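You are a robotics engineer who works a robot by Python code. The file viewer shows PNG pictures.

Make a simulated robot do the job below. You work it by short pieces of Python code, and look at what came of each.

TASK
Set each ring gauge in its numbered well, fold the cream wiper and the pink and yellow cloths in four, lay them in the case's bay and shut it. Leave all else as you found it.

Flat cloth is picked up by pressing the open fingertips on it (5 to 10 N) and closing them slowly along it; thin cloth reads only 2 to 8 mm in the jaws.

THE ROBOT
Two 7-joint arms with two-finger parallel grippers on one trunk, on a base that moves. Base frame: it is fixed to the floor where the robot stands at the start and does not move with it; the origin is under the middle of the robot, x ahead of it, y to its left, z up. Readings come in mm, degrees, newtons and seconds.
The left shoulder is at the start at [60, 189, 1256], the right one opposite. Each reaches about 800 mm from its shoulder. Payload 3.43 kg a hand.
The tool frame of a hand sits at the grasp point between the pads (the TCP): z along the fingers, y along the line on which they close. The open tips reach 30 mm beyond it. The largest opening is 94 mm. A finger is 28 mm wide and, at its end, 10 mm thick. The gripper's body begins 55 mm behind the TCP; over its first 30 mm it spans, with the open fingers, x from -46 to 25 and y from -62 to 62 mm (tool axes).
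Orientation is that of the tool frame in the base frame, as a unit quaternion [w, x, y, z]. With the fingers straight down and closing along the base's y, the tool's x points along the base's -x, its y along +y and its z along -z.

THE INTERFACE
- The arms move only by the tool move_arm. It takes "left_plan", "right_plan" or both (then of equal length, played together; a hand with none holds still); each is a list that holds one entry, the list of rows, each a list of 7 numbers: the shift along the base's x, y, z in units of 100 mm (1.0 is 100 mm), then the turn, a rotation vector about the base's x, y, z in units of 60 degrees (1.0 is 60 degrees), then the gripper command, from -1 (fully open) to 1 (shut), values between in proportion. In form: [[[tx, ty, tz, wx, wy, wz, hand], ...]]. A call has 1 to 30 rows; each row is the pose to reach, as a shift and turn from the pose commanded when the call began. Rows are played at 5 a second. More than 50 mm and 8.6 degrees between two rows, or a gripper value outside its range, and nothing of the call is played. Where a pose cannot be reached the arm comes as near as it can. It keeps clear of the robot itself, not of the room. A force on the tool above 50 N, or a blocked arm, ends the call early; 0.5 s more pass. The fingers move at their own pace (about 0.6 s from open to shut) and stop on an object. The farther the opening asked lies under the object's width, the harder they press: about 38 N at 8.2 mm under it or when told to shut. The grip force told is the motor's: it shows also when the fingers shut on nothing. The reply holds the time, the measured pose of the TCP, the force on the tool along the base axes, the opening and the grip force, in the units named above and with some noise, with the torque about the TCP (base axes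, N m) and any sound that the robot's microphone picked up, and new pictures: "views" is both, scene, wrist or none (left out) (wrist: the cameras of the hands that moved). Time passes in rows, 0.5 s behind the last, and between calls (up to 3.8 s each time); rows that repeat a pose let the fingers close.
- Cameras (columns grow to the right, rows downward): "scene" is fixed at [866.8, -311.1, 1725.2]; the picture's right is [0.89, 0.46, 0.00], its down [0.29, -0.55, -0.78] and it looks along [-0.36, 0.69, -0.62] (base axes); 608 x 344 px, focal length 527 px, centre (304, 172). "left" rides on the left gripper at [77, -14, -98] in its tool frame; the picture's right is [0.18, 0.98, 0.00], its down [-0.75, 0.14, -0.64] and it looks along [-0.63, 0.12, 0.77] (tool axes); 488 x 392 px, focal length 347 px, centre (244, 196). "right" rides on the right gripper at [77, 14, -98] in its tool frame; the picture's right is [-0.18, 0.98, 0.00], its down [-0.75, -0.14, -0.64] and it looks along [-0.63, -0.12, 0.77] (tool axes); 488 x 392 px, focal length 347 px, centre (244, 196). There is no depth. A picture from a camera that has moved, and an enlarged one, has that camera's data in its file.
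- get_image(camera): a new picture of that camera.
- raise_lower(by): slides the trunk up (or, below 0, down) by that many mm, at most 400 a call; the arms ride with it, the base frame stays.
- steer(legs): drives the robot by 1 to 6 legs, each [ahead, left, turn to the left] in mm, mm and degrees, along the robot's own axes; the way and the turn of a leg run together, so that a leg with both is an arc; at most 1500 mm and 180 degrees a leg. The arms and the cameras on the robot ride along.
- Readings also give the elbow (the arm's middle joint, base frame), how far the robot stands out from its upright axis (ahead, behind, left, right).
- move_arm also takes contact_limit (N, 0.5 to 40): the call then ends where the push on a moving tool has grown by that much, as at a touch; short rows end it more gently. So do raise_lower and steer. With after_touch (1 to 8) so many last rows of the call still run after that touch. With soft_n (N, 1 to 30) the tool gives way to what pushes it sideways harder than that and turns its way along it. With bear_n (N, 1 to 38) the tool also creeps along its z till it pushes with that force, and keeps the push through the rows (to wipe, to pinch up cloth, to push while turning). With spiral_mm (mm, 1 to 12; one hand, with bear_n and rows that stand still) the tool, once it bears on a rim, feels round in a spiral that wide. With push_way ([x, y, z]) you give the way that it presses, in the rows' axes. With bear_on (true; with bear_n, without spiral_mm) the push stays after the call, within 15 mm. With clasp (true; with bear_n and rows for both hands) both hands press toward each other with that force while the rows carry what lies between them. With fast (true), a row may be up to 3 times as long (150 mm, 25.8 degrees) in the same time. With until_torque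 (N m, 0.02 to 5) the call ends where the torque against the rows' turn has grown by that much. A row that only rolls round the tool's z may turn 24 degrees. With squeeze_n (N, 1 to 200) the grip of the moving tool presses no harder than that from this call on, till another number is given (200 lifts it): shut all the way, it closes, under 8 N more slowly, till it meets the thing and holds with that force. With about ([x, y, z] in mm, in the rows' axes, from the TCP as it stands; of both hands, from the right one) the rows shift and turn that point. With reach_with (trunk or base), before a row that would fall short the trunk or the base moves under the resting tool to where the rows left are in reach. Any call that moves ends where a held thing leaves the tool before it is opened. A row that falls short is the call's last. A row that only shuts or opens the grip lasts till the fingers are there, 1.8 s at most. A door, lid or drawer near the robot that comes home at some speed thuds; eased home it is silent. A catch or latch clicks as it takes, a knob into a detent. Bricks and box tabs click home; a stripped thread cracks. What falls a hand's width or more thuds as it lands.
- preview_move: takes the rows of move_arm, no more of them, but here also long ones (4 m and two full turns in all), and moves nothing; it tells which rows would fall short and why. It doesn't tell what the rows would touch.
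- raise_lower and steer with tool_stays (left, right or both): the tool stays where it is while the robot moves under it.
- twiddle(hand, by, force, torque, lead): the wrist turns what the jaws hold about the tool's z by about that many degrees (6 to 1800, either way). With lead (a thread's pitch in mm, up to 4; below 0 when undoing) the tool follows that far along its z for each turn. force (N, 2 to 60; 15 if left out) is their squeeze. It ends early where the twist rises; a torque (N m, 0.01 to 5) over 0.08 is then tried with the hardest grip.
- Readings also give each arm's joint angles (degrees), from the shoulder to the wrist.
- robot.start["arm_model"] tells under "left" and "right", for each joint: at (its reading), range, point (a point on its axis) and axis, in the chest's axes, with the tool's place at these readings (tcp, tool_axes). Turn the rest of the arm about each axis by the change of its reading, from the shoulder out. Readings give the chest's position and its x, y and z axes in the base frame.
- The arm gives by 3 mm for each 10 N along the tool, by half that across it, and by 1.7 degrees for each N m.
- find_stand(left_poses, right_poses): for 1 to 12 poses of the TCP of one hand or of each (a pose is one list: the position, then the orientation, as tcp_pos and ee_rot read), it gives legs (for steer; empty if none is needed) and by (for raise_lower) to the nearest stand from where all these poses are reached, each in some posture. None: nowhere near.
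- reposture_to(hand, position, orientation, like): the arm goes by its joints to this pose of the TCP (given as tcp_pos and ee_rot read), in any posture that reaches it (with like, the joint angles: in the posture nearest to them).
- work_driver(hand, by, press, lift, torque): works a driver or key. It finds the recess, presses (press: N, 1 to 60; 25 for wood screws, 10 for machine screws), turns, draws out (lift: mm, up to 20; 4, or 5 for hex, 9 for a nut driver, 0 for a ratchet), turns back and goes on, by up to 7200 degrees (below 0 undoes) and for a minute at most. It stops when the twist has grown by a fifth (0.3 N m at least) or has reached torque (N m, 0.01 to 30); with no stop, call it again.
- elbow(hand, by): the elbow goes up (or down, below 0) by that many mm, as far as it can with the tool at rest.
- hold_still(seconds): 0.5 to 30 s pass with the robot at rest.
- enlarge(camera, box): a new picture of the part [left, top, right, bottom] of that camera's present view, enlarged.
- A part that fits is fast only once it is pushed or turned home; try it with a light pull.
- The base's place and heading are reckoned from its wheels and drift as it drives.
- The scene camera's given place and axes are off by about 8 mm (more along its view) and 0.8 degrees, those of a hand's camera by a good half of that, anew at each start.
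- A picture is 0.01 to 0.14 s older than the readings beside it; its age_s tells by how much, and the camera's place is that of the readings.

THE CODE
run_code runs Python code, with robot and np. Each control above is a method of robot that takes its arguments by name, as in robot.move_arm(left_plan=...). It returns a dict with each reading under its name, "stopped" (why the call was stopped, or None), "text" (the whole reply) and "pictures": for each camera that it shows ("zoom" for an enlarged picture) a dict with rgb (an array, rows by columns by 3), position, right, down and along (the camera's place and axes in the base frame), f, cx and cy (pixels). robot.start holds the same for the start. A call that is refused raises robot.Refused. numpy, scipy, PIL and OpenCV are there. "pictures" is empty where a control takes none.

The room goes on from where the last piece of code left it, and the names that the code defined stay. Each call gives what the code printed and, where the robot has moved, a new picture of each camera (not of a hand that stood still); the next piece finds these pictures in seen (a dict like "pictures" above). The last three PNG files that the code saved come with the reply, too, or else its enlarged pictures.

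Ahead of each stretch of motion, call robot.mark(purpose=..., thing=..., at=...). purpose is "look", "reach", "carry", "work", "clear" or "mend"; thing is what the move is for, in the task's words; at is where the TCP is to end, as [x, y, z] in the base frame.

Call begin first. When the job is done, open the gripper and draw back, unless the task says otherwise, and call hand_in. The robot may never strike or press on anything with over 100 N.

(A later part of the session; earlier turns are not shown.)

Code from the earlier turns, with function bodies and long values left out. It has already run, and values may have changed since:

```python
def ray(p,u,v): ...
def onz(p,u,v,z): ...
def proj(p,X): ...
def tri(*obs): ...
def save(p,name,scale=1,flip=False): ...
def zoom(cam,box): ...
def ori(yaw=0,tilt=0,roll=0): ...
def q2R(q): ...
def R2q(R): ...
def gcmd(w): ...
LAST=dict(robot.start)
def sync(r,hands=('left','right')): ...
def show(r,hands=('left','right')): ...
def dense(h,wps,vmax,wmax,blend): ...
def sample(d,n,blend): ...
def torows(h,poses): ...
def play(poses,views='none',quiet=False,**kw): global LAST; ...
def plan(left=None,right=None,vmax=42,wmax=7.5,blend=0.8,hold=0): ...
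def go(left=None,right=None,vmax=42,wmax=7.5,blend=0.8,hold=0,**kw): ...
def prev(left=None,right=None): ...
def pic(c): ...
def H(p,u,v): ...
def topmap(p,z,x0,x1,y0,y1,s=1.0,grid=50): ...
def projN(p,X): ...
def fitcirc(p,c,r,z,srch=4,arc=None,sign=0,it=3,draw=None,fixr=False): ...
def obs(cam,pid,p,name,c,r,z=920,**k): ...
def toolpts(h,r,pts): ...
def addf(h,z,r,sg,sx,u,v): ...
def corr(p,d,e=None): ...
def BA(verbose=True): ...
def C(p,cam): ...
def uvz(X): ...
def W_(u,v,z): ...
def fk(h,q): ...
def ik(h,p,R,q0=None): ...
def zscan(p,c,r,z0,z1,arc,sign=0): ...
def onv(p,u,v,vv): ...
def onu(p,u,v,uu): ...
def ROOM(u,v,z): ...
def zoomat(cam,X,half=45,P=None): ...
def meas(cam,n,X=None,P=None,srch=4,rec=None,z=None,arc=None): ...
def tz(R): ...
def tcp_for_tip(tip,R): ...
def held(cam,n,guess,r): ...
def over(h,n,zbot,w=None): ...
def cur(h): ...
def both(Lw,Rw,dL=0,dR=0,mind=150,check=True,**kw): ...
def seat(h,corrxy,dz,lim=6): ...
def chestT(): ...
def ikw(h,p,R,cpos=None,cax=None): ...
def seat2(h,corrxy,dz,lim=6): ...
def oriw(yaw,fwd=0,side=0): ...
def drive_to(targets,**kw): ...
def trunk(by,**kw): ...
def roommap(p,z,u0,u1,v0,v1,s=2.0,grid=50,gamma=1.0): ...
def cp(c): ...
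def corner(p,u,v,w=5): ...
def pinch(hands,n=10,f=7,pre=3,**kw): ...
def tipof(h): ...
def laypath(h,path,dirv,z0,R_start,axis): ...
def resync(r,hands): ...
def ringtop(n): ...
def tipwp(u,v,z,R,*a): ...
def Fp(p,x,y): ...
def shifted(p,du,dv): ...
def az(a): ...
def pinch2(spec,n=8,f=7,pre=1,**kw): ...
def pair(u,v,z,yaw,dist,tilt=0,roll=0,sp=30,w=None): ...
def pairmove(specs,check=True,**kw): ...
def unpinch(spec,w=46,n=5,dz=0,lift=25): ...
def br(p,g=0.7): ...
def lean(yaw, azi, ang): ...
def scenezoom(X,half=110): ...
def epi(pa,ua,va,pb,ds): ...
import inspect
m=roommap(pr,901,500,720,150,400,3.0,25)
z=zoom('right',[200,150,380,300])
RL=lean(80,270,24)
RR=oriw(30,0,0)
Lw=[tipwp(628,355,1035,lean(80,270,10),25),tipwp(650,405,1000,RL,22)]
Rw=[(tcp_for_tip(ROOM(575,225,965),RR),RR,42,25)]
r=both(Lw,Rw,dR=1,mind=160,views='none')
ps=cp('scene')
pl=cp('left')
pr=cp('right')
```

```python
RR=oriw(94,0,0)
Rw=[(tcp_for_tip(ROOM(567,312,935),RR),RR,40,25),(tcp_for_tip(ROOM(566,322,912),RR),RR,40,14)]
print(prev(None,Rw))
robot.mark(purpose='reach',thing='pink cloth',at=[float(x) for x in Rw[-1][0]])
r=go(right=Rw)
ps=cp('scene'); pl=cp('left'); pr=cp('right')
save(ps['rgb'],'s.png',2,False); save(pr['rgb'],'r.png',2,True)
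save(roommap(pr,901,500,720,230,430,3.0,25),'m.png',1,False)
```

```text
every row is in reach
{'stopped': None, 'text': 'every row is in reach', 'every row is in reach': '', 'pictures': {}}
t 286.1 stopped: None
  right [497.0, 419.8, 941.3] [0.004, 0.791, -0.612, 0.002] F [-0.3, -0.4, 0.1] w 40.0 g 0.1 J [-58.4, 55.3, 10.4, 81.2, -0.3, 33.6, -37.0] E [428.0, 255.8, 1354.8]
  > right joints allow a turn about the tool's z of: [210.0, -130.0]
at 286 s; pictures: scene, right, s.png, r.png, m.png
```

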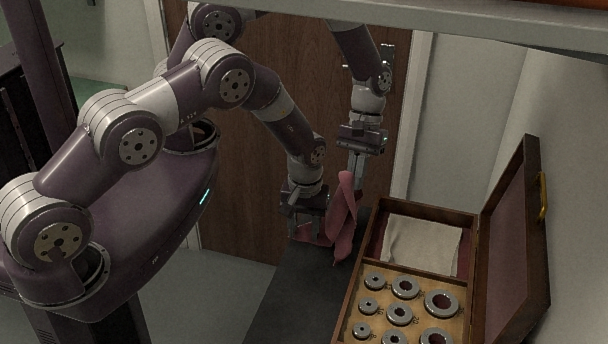

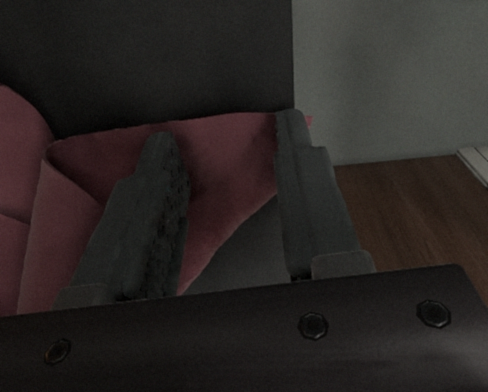

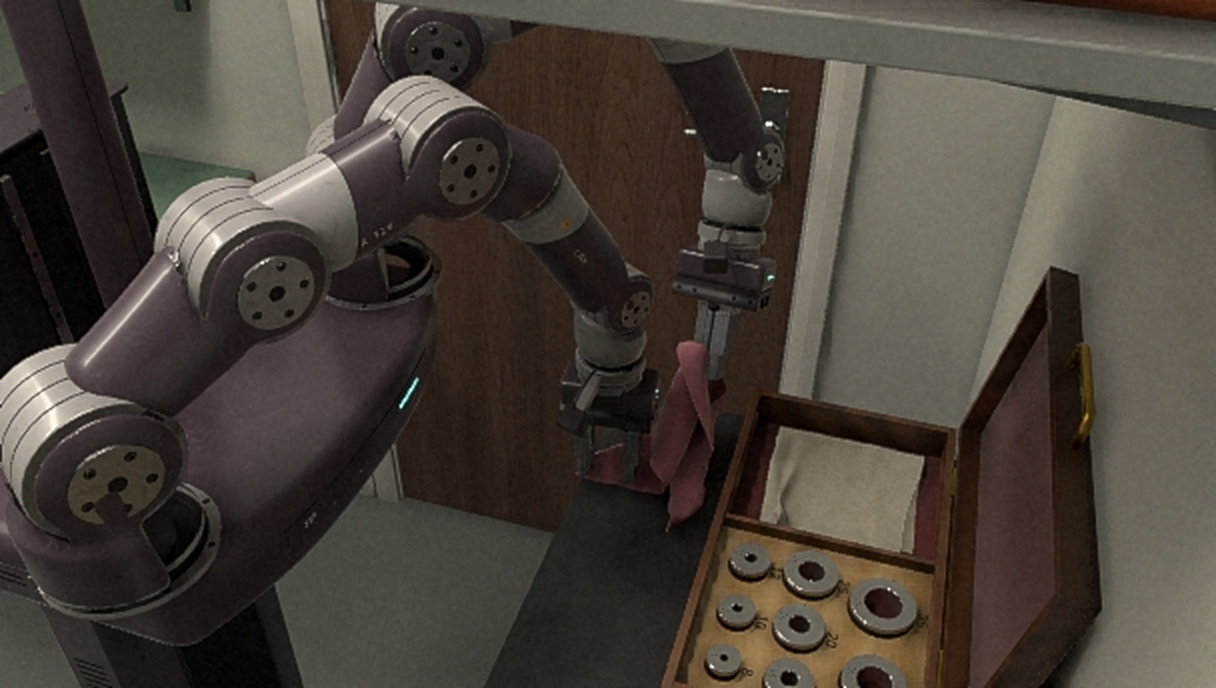

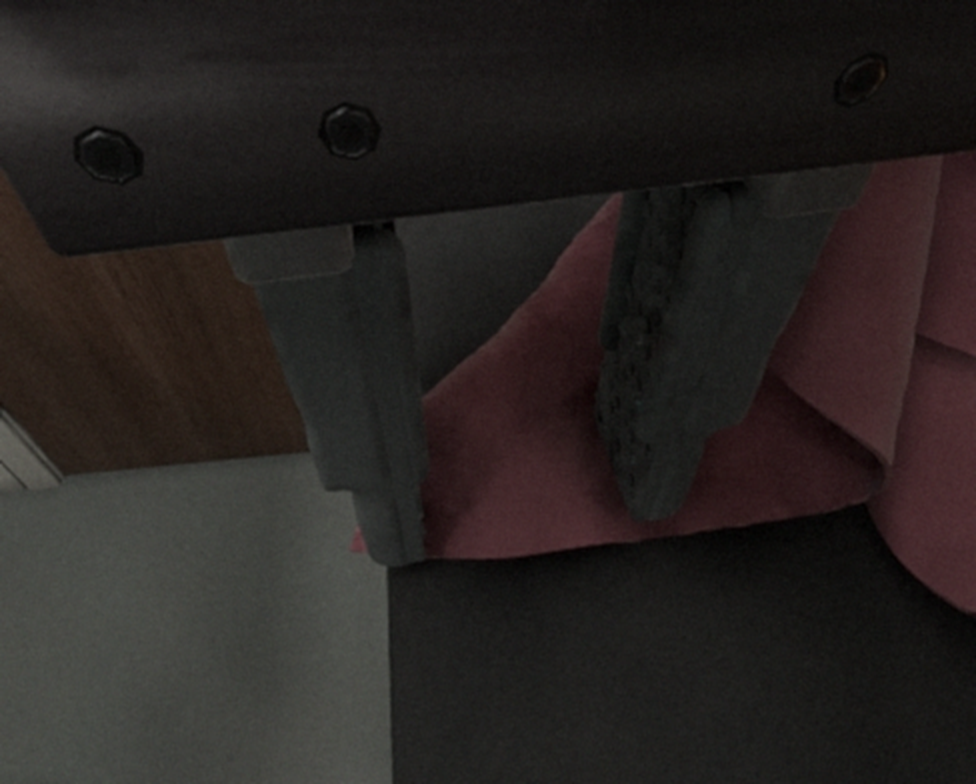

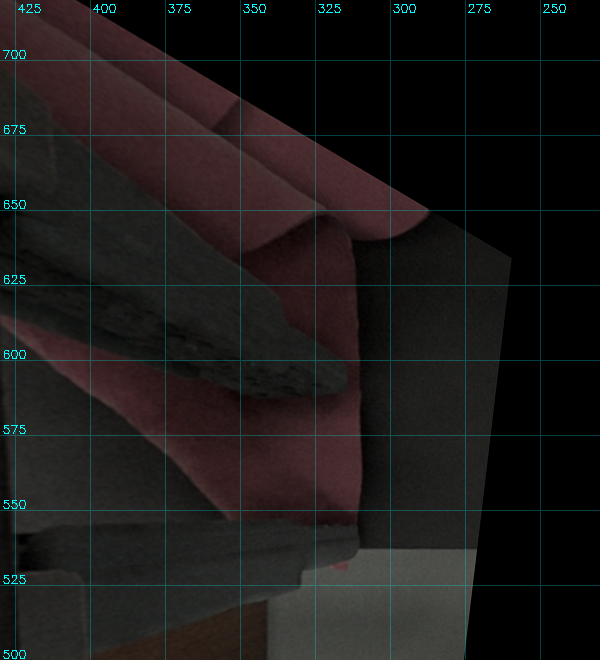

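```python
robot.mark(purpose='work',thing='pink cloth',at=[float(x) for x in ROOM(585,323,934)])
r=pinch2({'right':az(4)*0.7},n=9,f=7,pre=3,squeeze_n=12)
print(uvz(np.array(r['right_tcp_pos'])))
ps=cp('scene'); pl=cp('left'); pr=cp('right')
save(ps['rgb'],'s.png',2,False); save(br(pr,0.7) if isinstance(br(pr,0.7),np.ndarray) else pr['rgb'],'r.png',2,True)
```

```text
t 289.6 stopped: None
  right [511.4, 424.0, 936.1] [0.001, 0.791, -0.612, 0.002] F [0.0, -0.4, 6.9] w 10.8 g 11.8 J [-57.0, 57.5, 9.7, 78.4, -0.3, 34.6, -38.3] E [436.1, 256.9, 1346.1]
  > right joints allow a turn about the tool's z of: [210.0, -130.0]
[580.1 323.7 936.1]
at 290 s; pictures: scene, right, s.png, r.png
```

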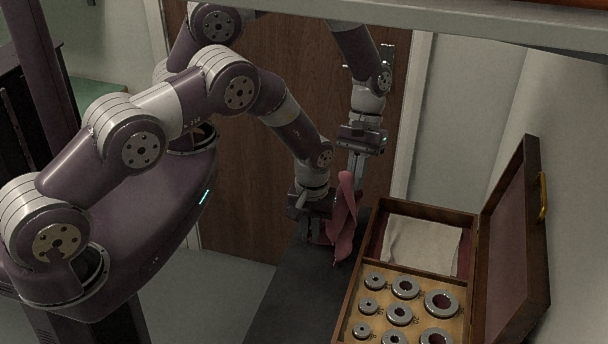

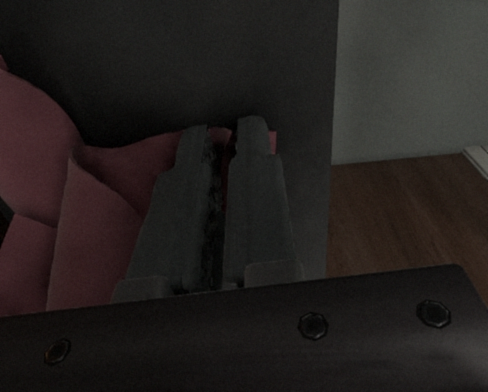

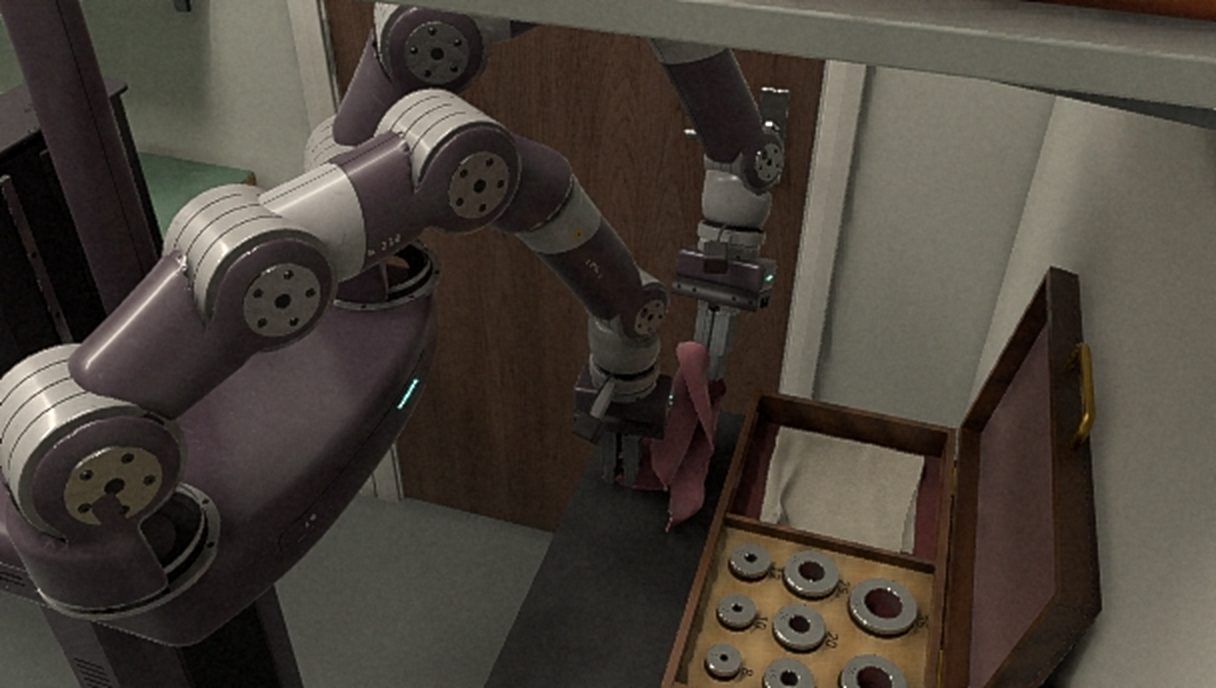

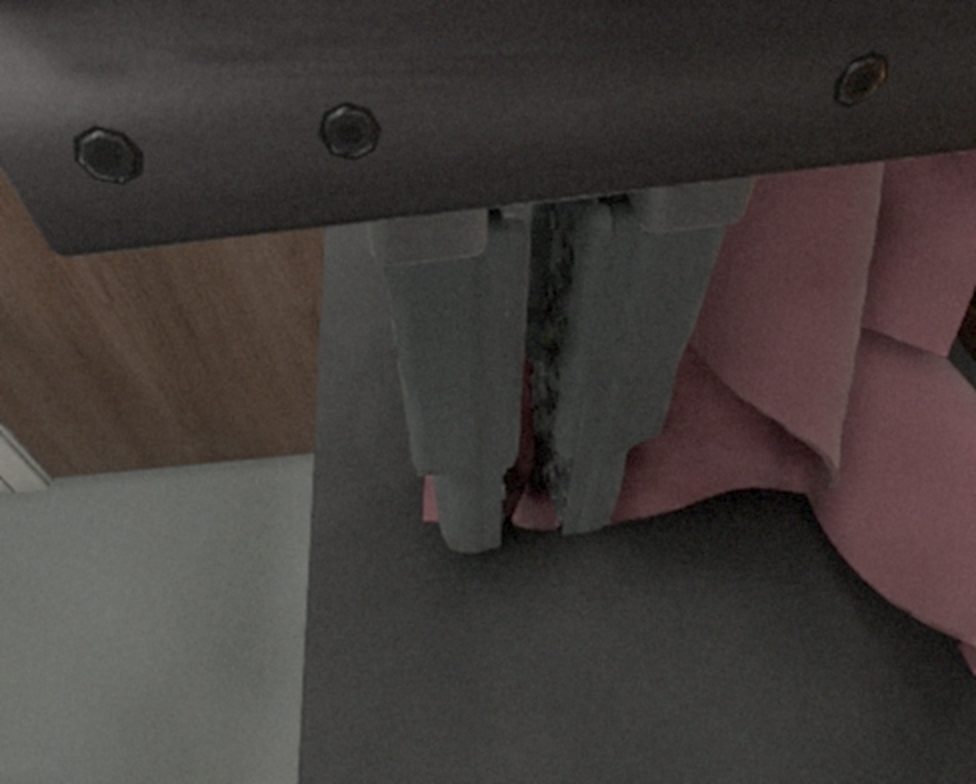

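```python
z=zoom('right',[170,95,300,200])
save(br(z,0.6),'z.png',2,True)
z2=scenezoom(ROOM(590,325,925),45)
save(br(z2,0.7) if isinstance(z2,dict) else z2,'z2.png',1.5,False)
r=robot.hold_still(0.5); show(r)
```

```text
Traceback (most recent call last):
  File "code104", line 6, in <module>
    r=robot.hold_still(0.5); show(r)
TypeError: Robot.__getattr__.<locals>.call() takes 0 positional arguments but 1 was given
at 290 s; pictures: z.png, z2.png
```

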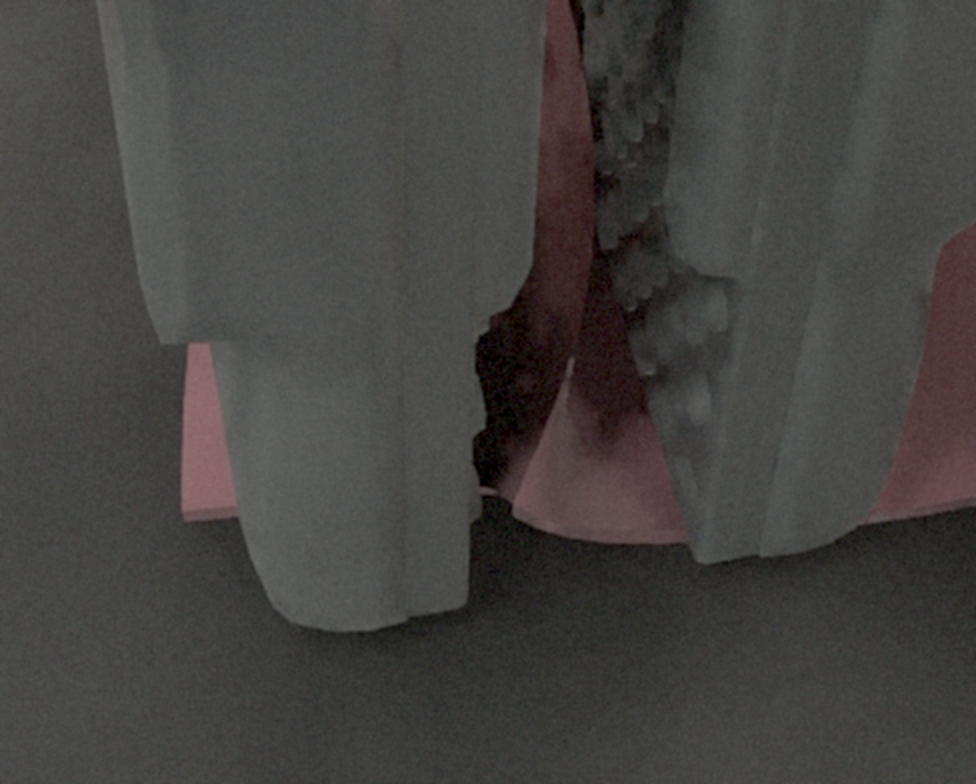

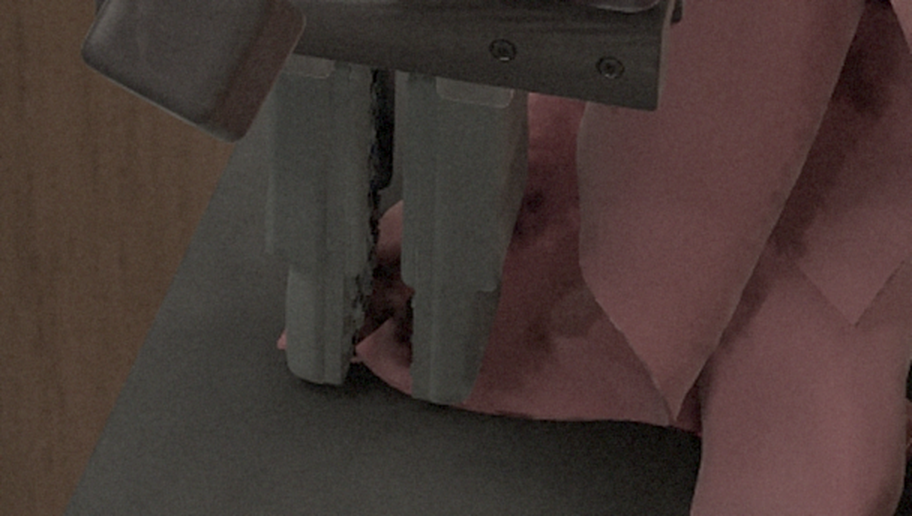

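```python
Rw=[tipwp(584,305,935,oriw(98,0,0),16),tipwp(605,258,1020,oriw(118,0,3),28),tipwp(648,238,1135,oriw(143,4,3),28)]
Lw=[tipwp(645,405,1008,lean(80,270,24),5),tipwp(612,405,1055,lean(92,280,24),17),tipwp(568,376,1135,lean(110,300,22),24)]
robot.mark(purpose='work',thing='pink cloth',at=[float(x) for x in Rw[-1][0]])
r=both(Lw,Rw,mind=110,views='none')
ps=cp('scene'); pl=cp('left'); pr=cp('right')
z=scenezoom(ROOM(610,300,1040),110)
save(z,'z.png',1.5,False);save(pl['rgb'],'l.png',1.5,True); save(pr['rgb'],'r.png',1.5,True)
```

```text
gap [118, 122, 126, 132, 140, 150, 154, 154, 156, 161, 168, 171]
t 292.4 stopped: None
  left [481.6, 482.4, 1162.9] [0.066, 0.852, -0.486, 0.183] F [0.1, -0.5, -0.3] w 6.4 g 14.1 J [37.0, -6.2, 17.2, 129.0, 31.4, 46.8, 51.5] E [291.0, 396.0, 1537.8]
  right [592.3, 349.3, 1162.4] [-0.032, 0.972, -0.23, 0.02] F [-0.3, -0.2, -0.1] w 3.3 g 9.5 J [-43.9, 28.5, 3.9, 90.6, -0.8, 52.6, -100.0] E [431.8, 141.0, 1486.0]
  > left joints allow a turn about the tool's z of: [220.0, -120.0]
  > right joints allow a turn about the tool's z of: [270.0, -70.0]
at 293 s; pictures: scene, right, left, z.png, l.png, r.png
```

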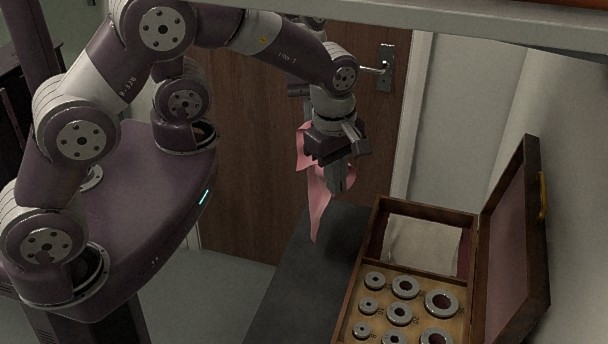

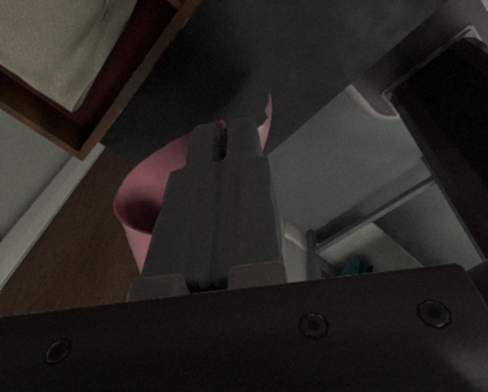

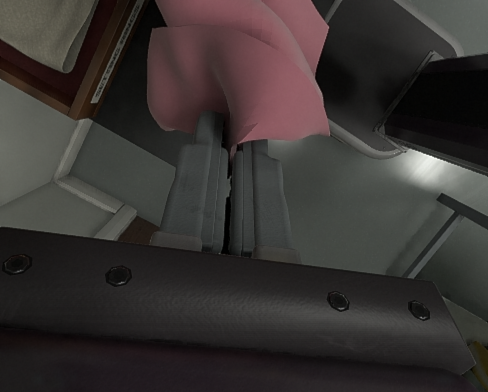

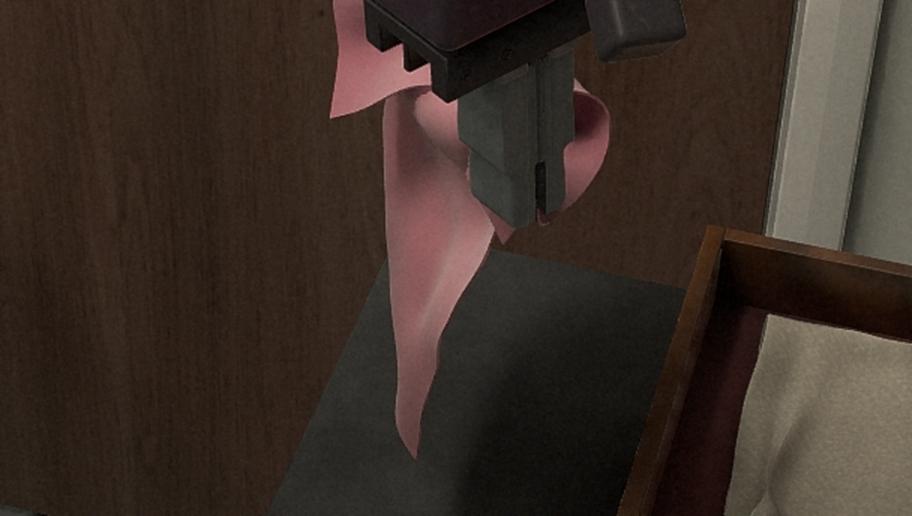

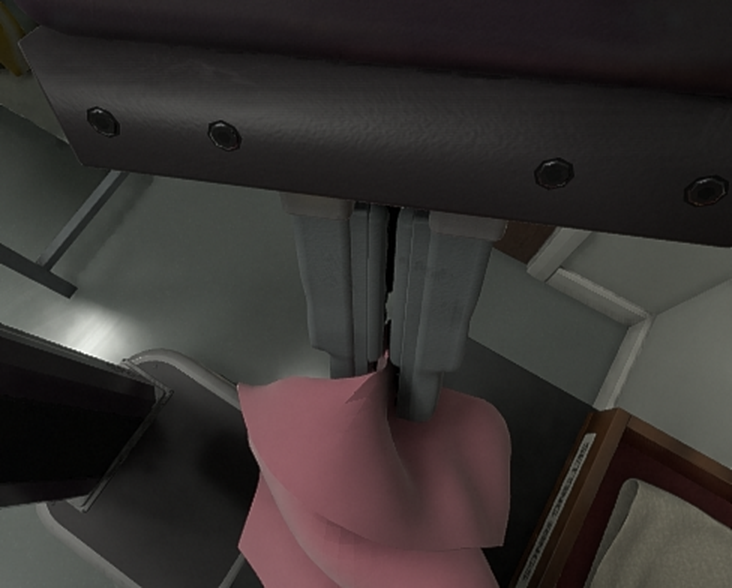

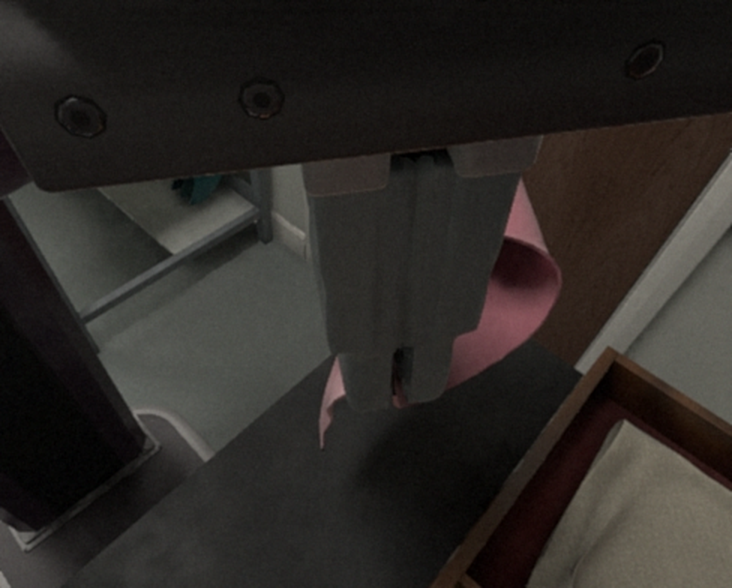

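```python
zr=zoom('right',[220,60,330,150])
save(br(zr,0.6),'zr.png',2,True)
zl=zoom('left',[130,0,350,177])
save(br(zl,0.9),'zl.png',2,True)
z=scenezoom(ROOM(600,320,1110),130)
save(z,'z.png',2,False)
```

```text
at 294 s; pictures: zr.png, zl.png, z.png
```

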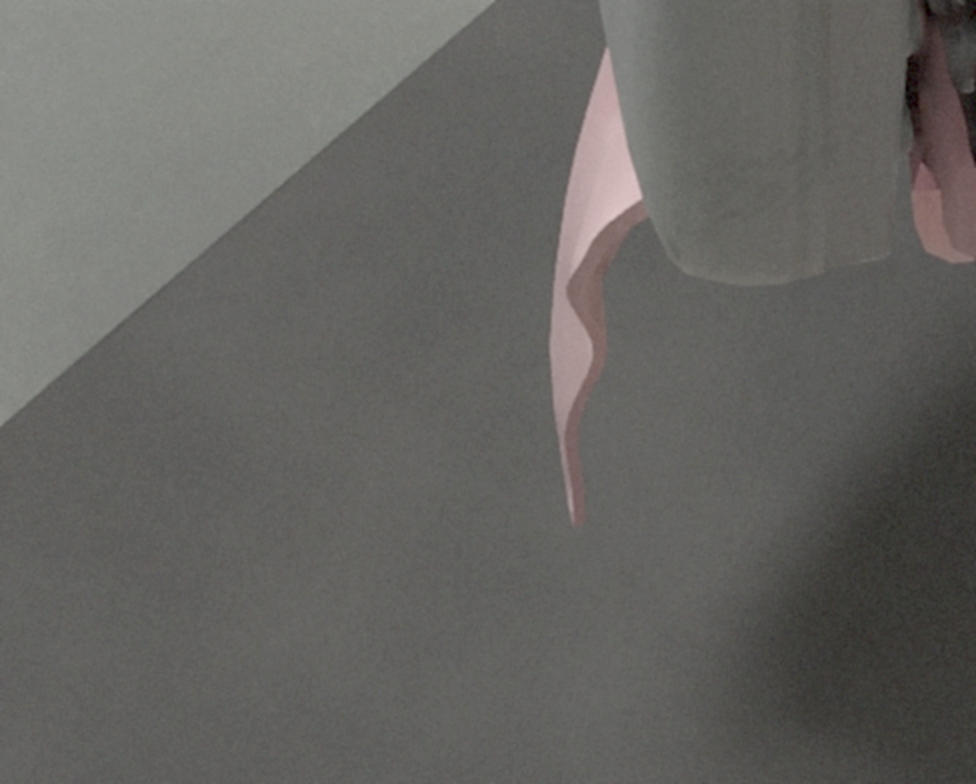

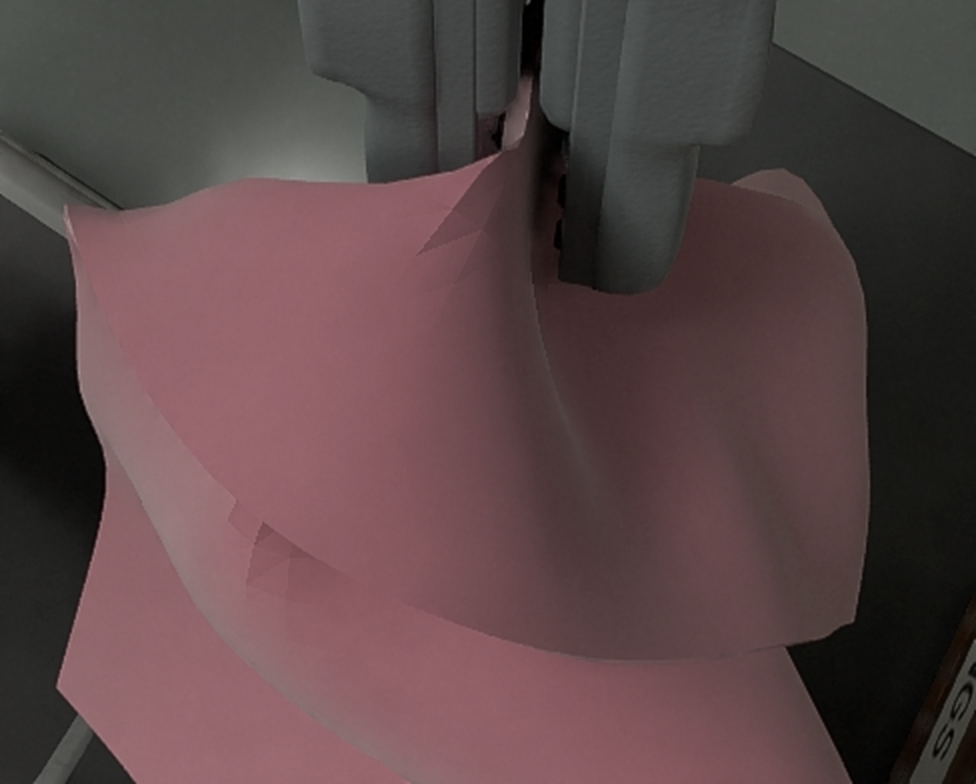

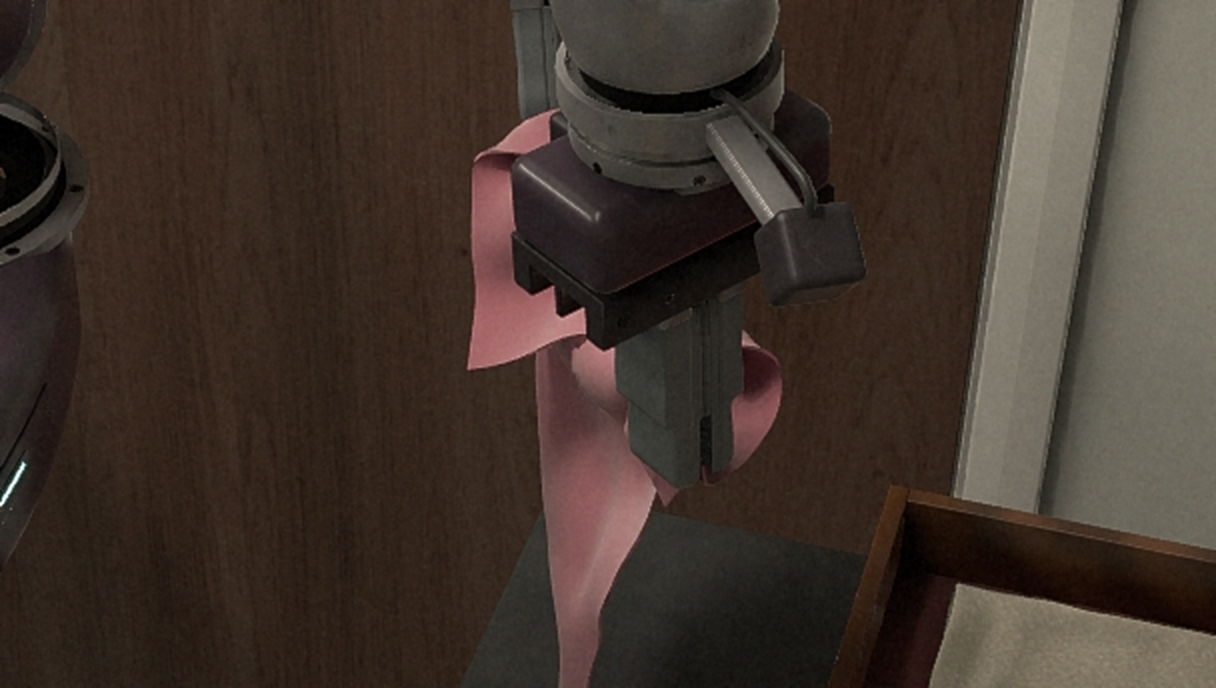

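```python
z=scenezoom(ROOM(610,300,1040),110)
save(z,'z.png',2,False)
X,e=tri(Fp(zr,578,527),(z,415/1.5,459/1.5)); print(uvz(X),e)
print(np.linalg.norm(X-tipof('right')),np.linalg.norm(X-tipof('left')))
for nm,P in [('scene',z),('right',zr),('left',zl)]: print(nm,uvz(P['position']))
z3=scenezoom(ROOM(600,320,1110),130)
X2,e=tri(Fp(zl,58,688),H(z3,469,370)); print('flap corner',uvz(X2),e, np.linalg.norm(X2-tipof('right')),np.linalg.norm(X2-tipof('left')))
```

```text
[604.25 274.02 939.63] [3.0, 3.0]
203.4280442072184 223.3483761722181
scene [ 803.47 -461.09 1733.68]
right [ 692.11  172.97 1260.9 ]
left [ 580.24  356.83 1283.4 ]
flap corner [ 552.28  306.45 1095.21] [3.1, 3.1] 124.22223730310189 81.65331747222788
at 294 s; pictures: z.png
```

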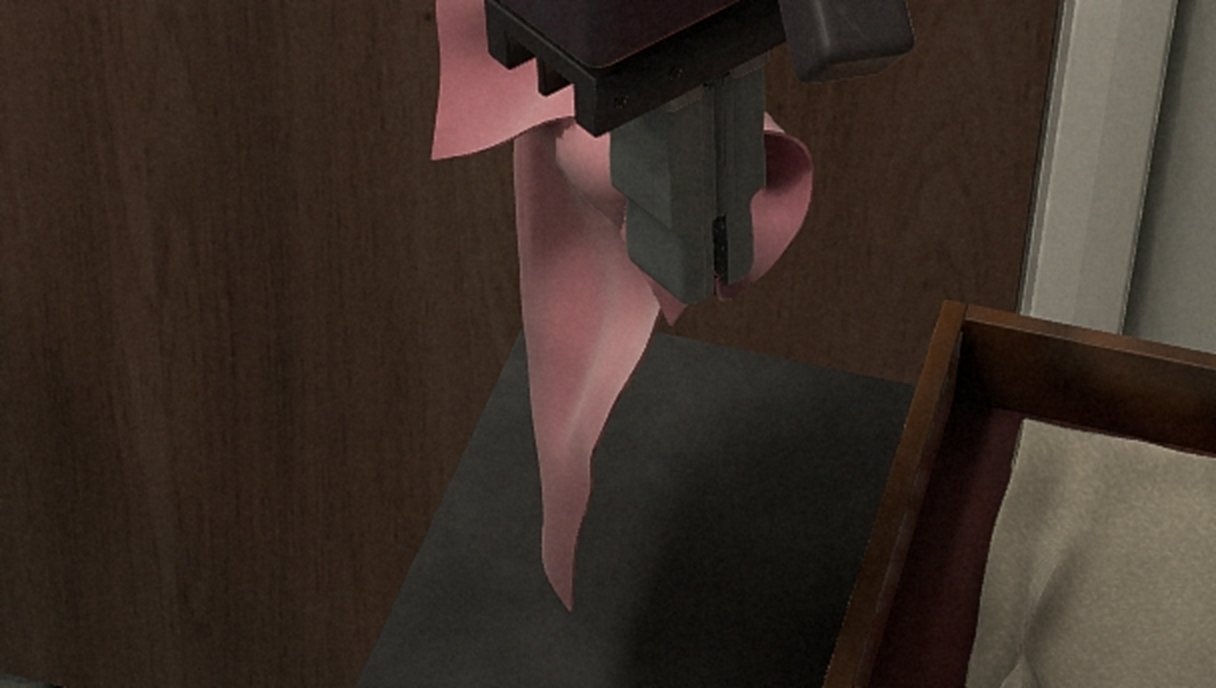

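```python
def two(mu,mv,z,a,d,yr,yl,sp,ll=22,fr=4):
    e=az(a); m=ROOM(mu,mv,z)
    RR=oriw(yr,fr,3); RL=lean(yl,a+180,ll)
    return (tcp_for_tip(m+e*d/2,RL),RL,None,sp),(tcp_for_tip(m-e*d/2,RR),RR,None,sp)
l,r_=two(580,315,1112,95,168,150,88,14)
robot.mark(purpose='work',thing='pink cloth',at=[float(x) for x in r_[0]])
r=both([l],[r_],mind=150,views='none')
ps=cp('scene'); pl=cp('left'); pr=cp('right')
z=scenezoom(ROOM(580,300,1030),120)
save(z,'z.png',2,False);save(pl['rgb'],'l.png',1.5,True); save(br(pr,0.7),'r.png',2,True)
```

```text
gap [171, 172, 175, 179, 180, 180, 180]
t 296.0 stopped: None
  left [486.6, 507.7, 1139.7] [0.107, 0.745, -0.639, 0.159] F [-0.2, -0.7, 0.0] w 6.4 g 13.9 J [37.4, 4.7, 18.2, 118.9, 24.0, 52.4, 35.3] E [331.0, 440.1, 1521.9]
  right [533.3, 331.8, 1139.8] [-0.035, 0.985, -0.17, 0.023] F [-0.4, -0.1, 0.1] w 3.3 g 9.7 J [-49.2, 20.5, 8.8, 103.1, -1.4, 42.9, -101.2] E [402.9, 127.9, 1501.0]
  > left joints allow a turn about the tool's z of: [200.0, -130.0]
  > right joints allow a turn about the tool's z of: [270.0, -70.0]
at 296 s; pictures: scene, right, left, z.png, l.png, r.png
```

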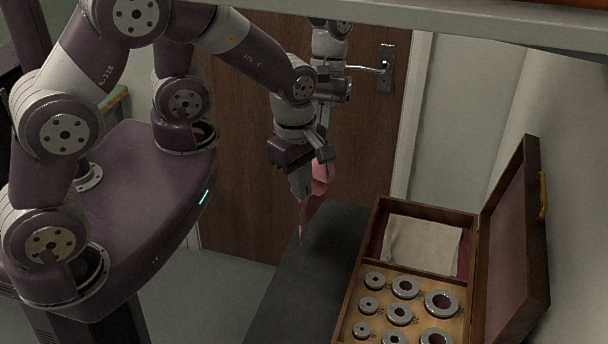

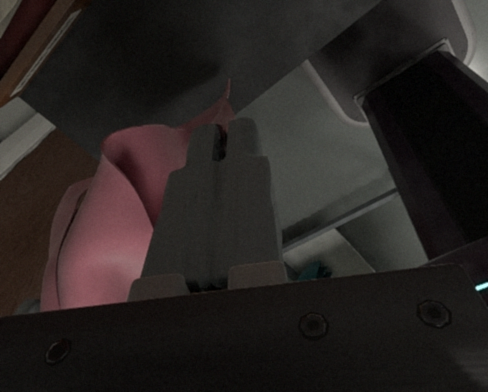

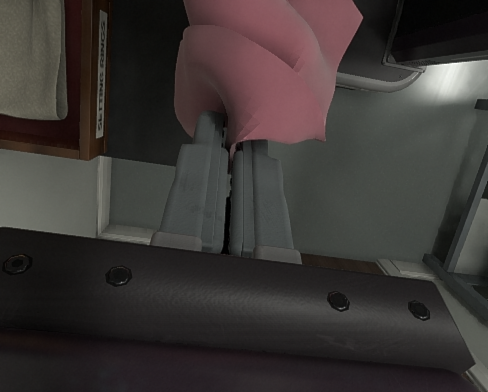

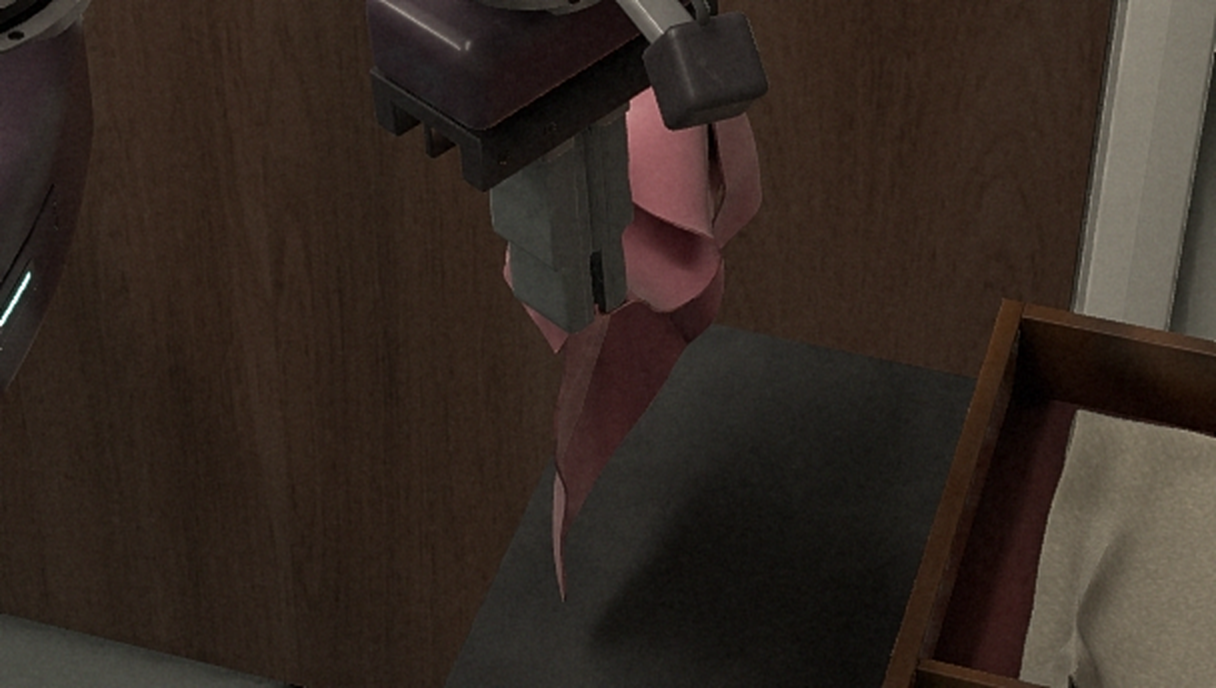

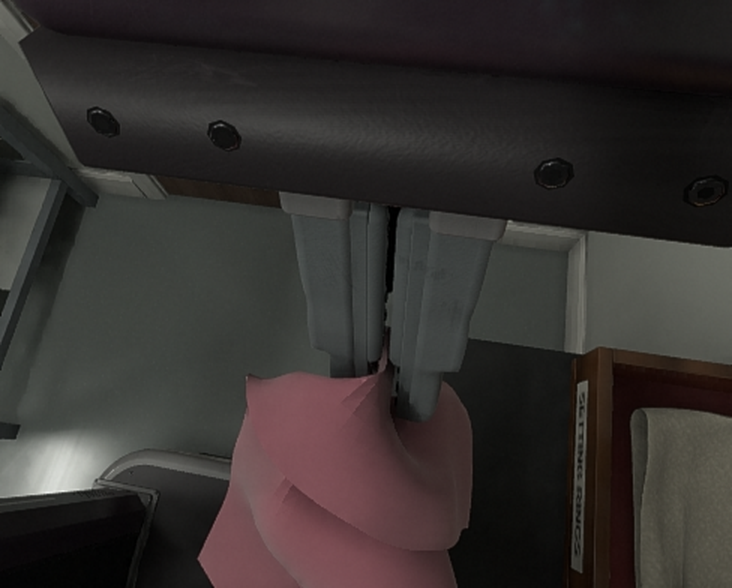

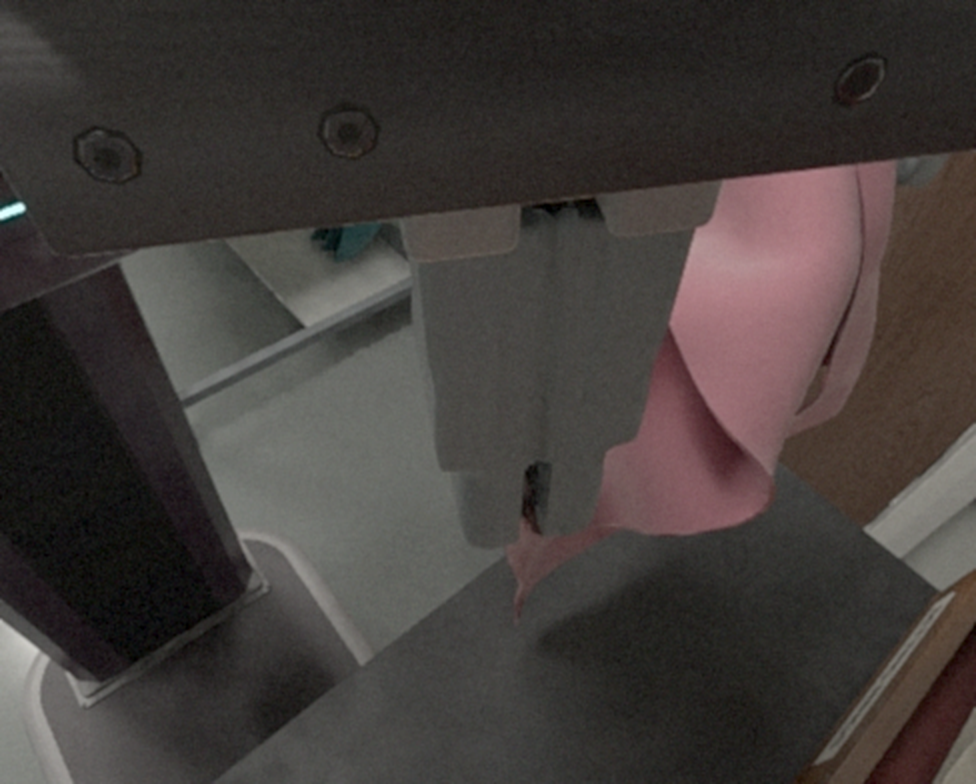

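```python
X,e=tri(Fp(pr,517,622),H(z,563,601)); print(uvz(X),e)
S=[two(600,318,1095,95,168,150,88,16),two(650,324,1050,95,168,150,88,20),two(698,328,1008,95,168,150,88,18)]
robot.mark(purpose='work',thing='pink cloth',at=[float(x) for x in S[-1][1][0]])
r=both([s[0] for s in S],[s[1] for s in S],mind=150,views='none')
ps=cp('scene'); pl=cp('left'); pr=cp('right')
z=scenezoom(ROOM(620,300,960),110)
save(z,'z.png',2,False);save(pl['rgb'],'l.png',1.5,True); save(br(pr,0.7),'r.png',2,True)
```

```text
[572.13 271.88 927.04] [0.7, 0.7]
gap [180, 180, 180, 180, 180, 180, 180, 180, 180, 180, 180]
t 299.0 stopped: None
  left [600.3, 541.4, 1035.9] [0.107, 0.745, -0.639, 0.159] F [-0.2, -0.5, -0.1] w 6.4 g 14.3 J [29.1, 32.3, 19.8, 95.0, 29.0, 45.6, 37.8] E [440.0, 505.1, 1435.9]
  right [646.5, 365.8, 1035.2] [-0.035, 0.984, -0.171, 0.024] F [-0.3, 0.4, 0.5] w 3.3 g 9.8 J [-39.9, 46.0, 8.5, 80.1, -0.4, 40.6, -111.2] E [490.0, 188.0, 1405.9]
  > left joints allow a turn about the tool's z of: [210.0, -130.0]
  > right joints allow a turn about the tool's z of: [280.0, -60.0]
at 299 s; pictures: scene, right, left, z.png, l.png, r.png
```

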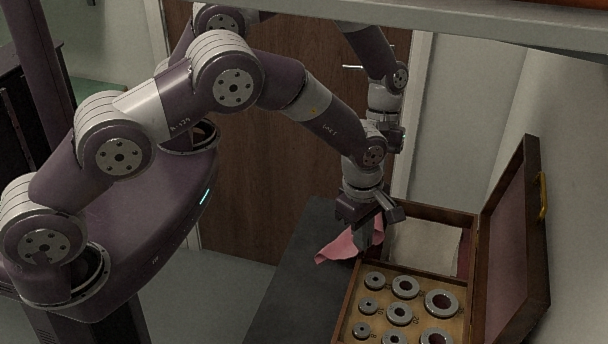

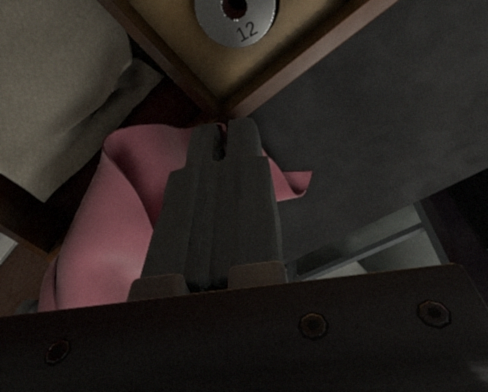

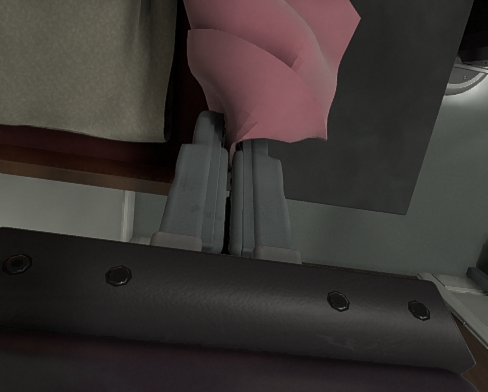

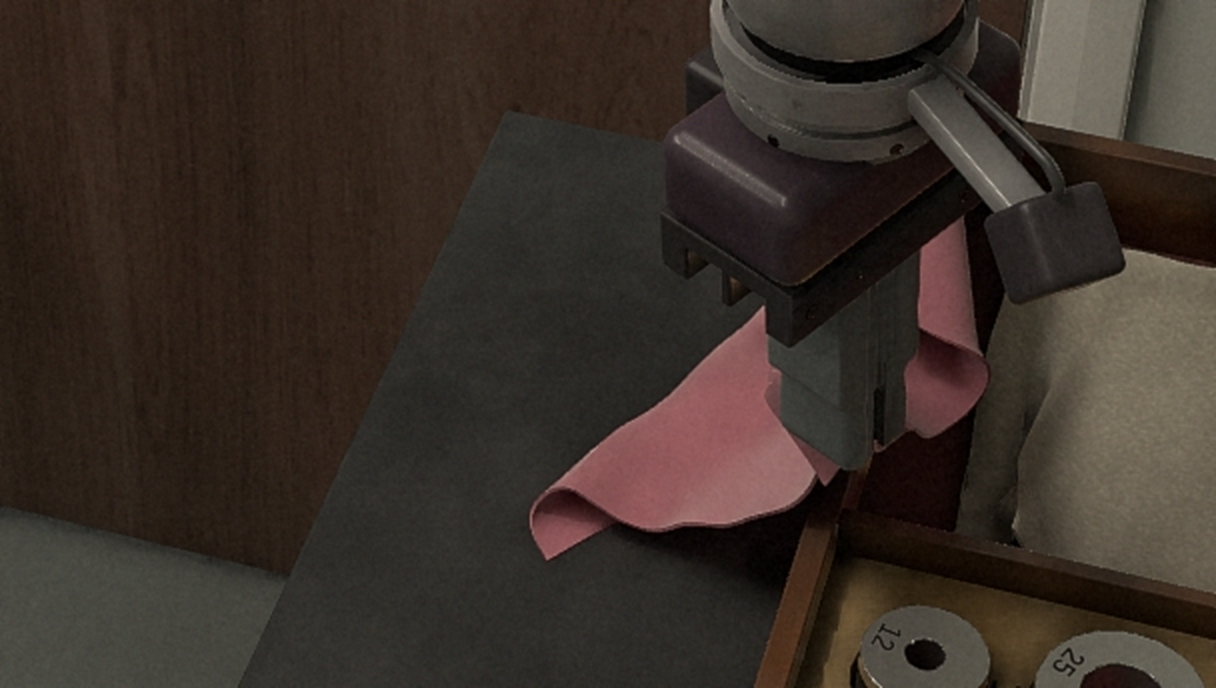

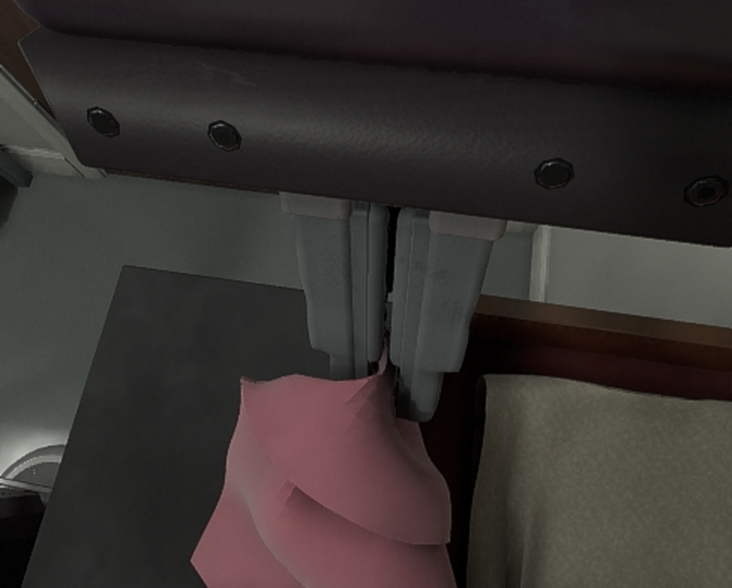

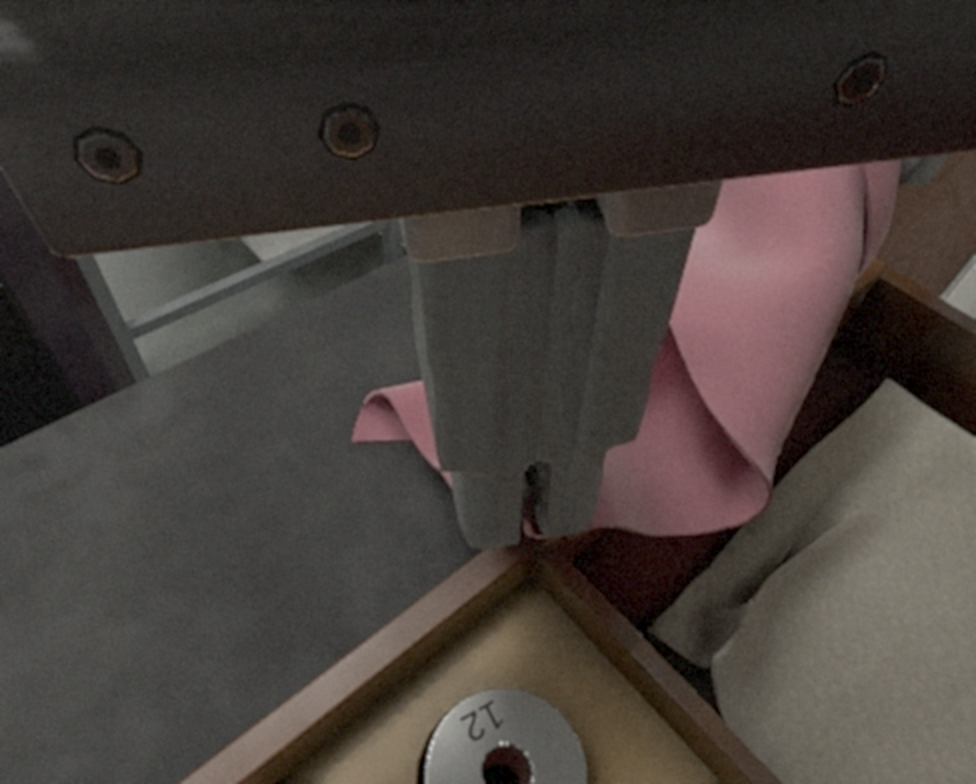

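```python
X,e=tri(Fp(pr,352,442),H(z,548,559)); print(uvz(X),e)
S=[two(722,322,1062,92,168,148,86,16)]
robot.mark(purpose='mend',thing='pink cloth',at=[float(x) for x in S[-1][1][0]])
r=both([s[0] for s in S],[s[1] for s in S],mind=150,views='none')
ps=cp('scene'); pl=cp('left'); pr=cp('right')
z=scenezoom(ROOM(630,300,960),110)
save(z,'z.png',2,False); save(br(pr,0.7),'r.png',2,True)
```

```text
[614.77 254.26 905.12] [0.3, 0.3]
gap [180, 180, 180, 180, 180, 180]
t 300.7 stopped: None
  left [630.4, 540.6, 1089.5] [0.115, 0.734, -0.652, 0.154] F [-0.2, -0.5, -0.1] w 6.4 g 14.1 J [26.4, 31.9, 14.2, 89.9, 24.7, 55.8, 45.3] E [439.1, 491.0, 1451.0]
  right [667.2, 363.3, 1089.0] [-0.034, 0.982, -0.185, 0.023] F [-0.5, -0.1, -0.3] w 3.3 g 9.7 J [-37.9, 44.0, 4.9, 76.6, -0.2, 49.6, -111.6] E [488.9, 174.0, 1424.1]
  > left joints allow a turn about the tool's z of: [210.0, -120.0]
  > right joints allow a turn about the tool's z of: [280.0, -60.0]
at 301 s; pictures: scene, right, left, z.png, r.png
```

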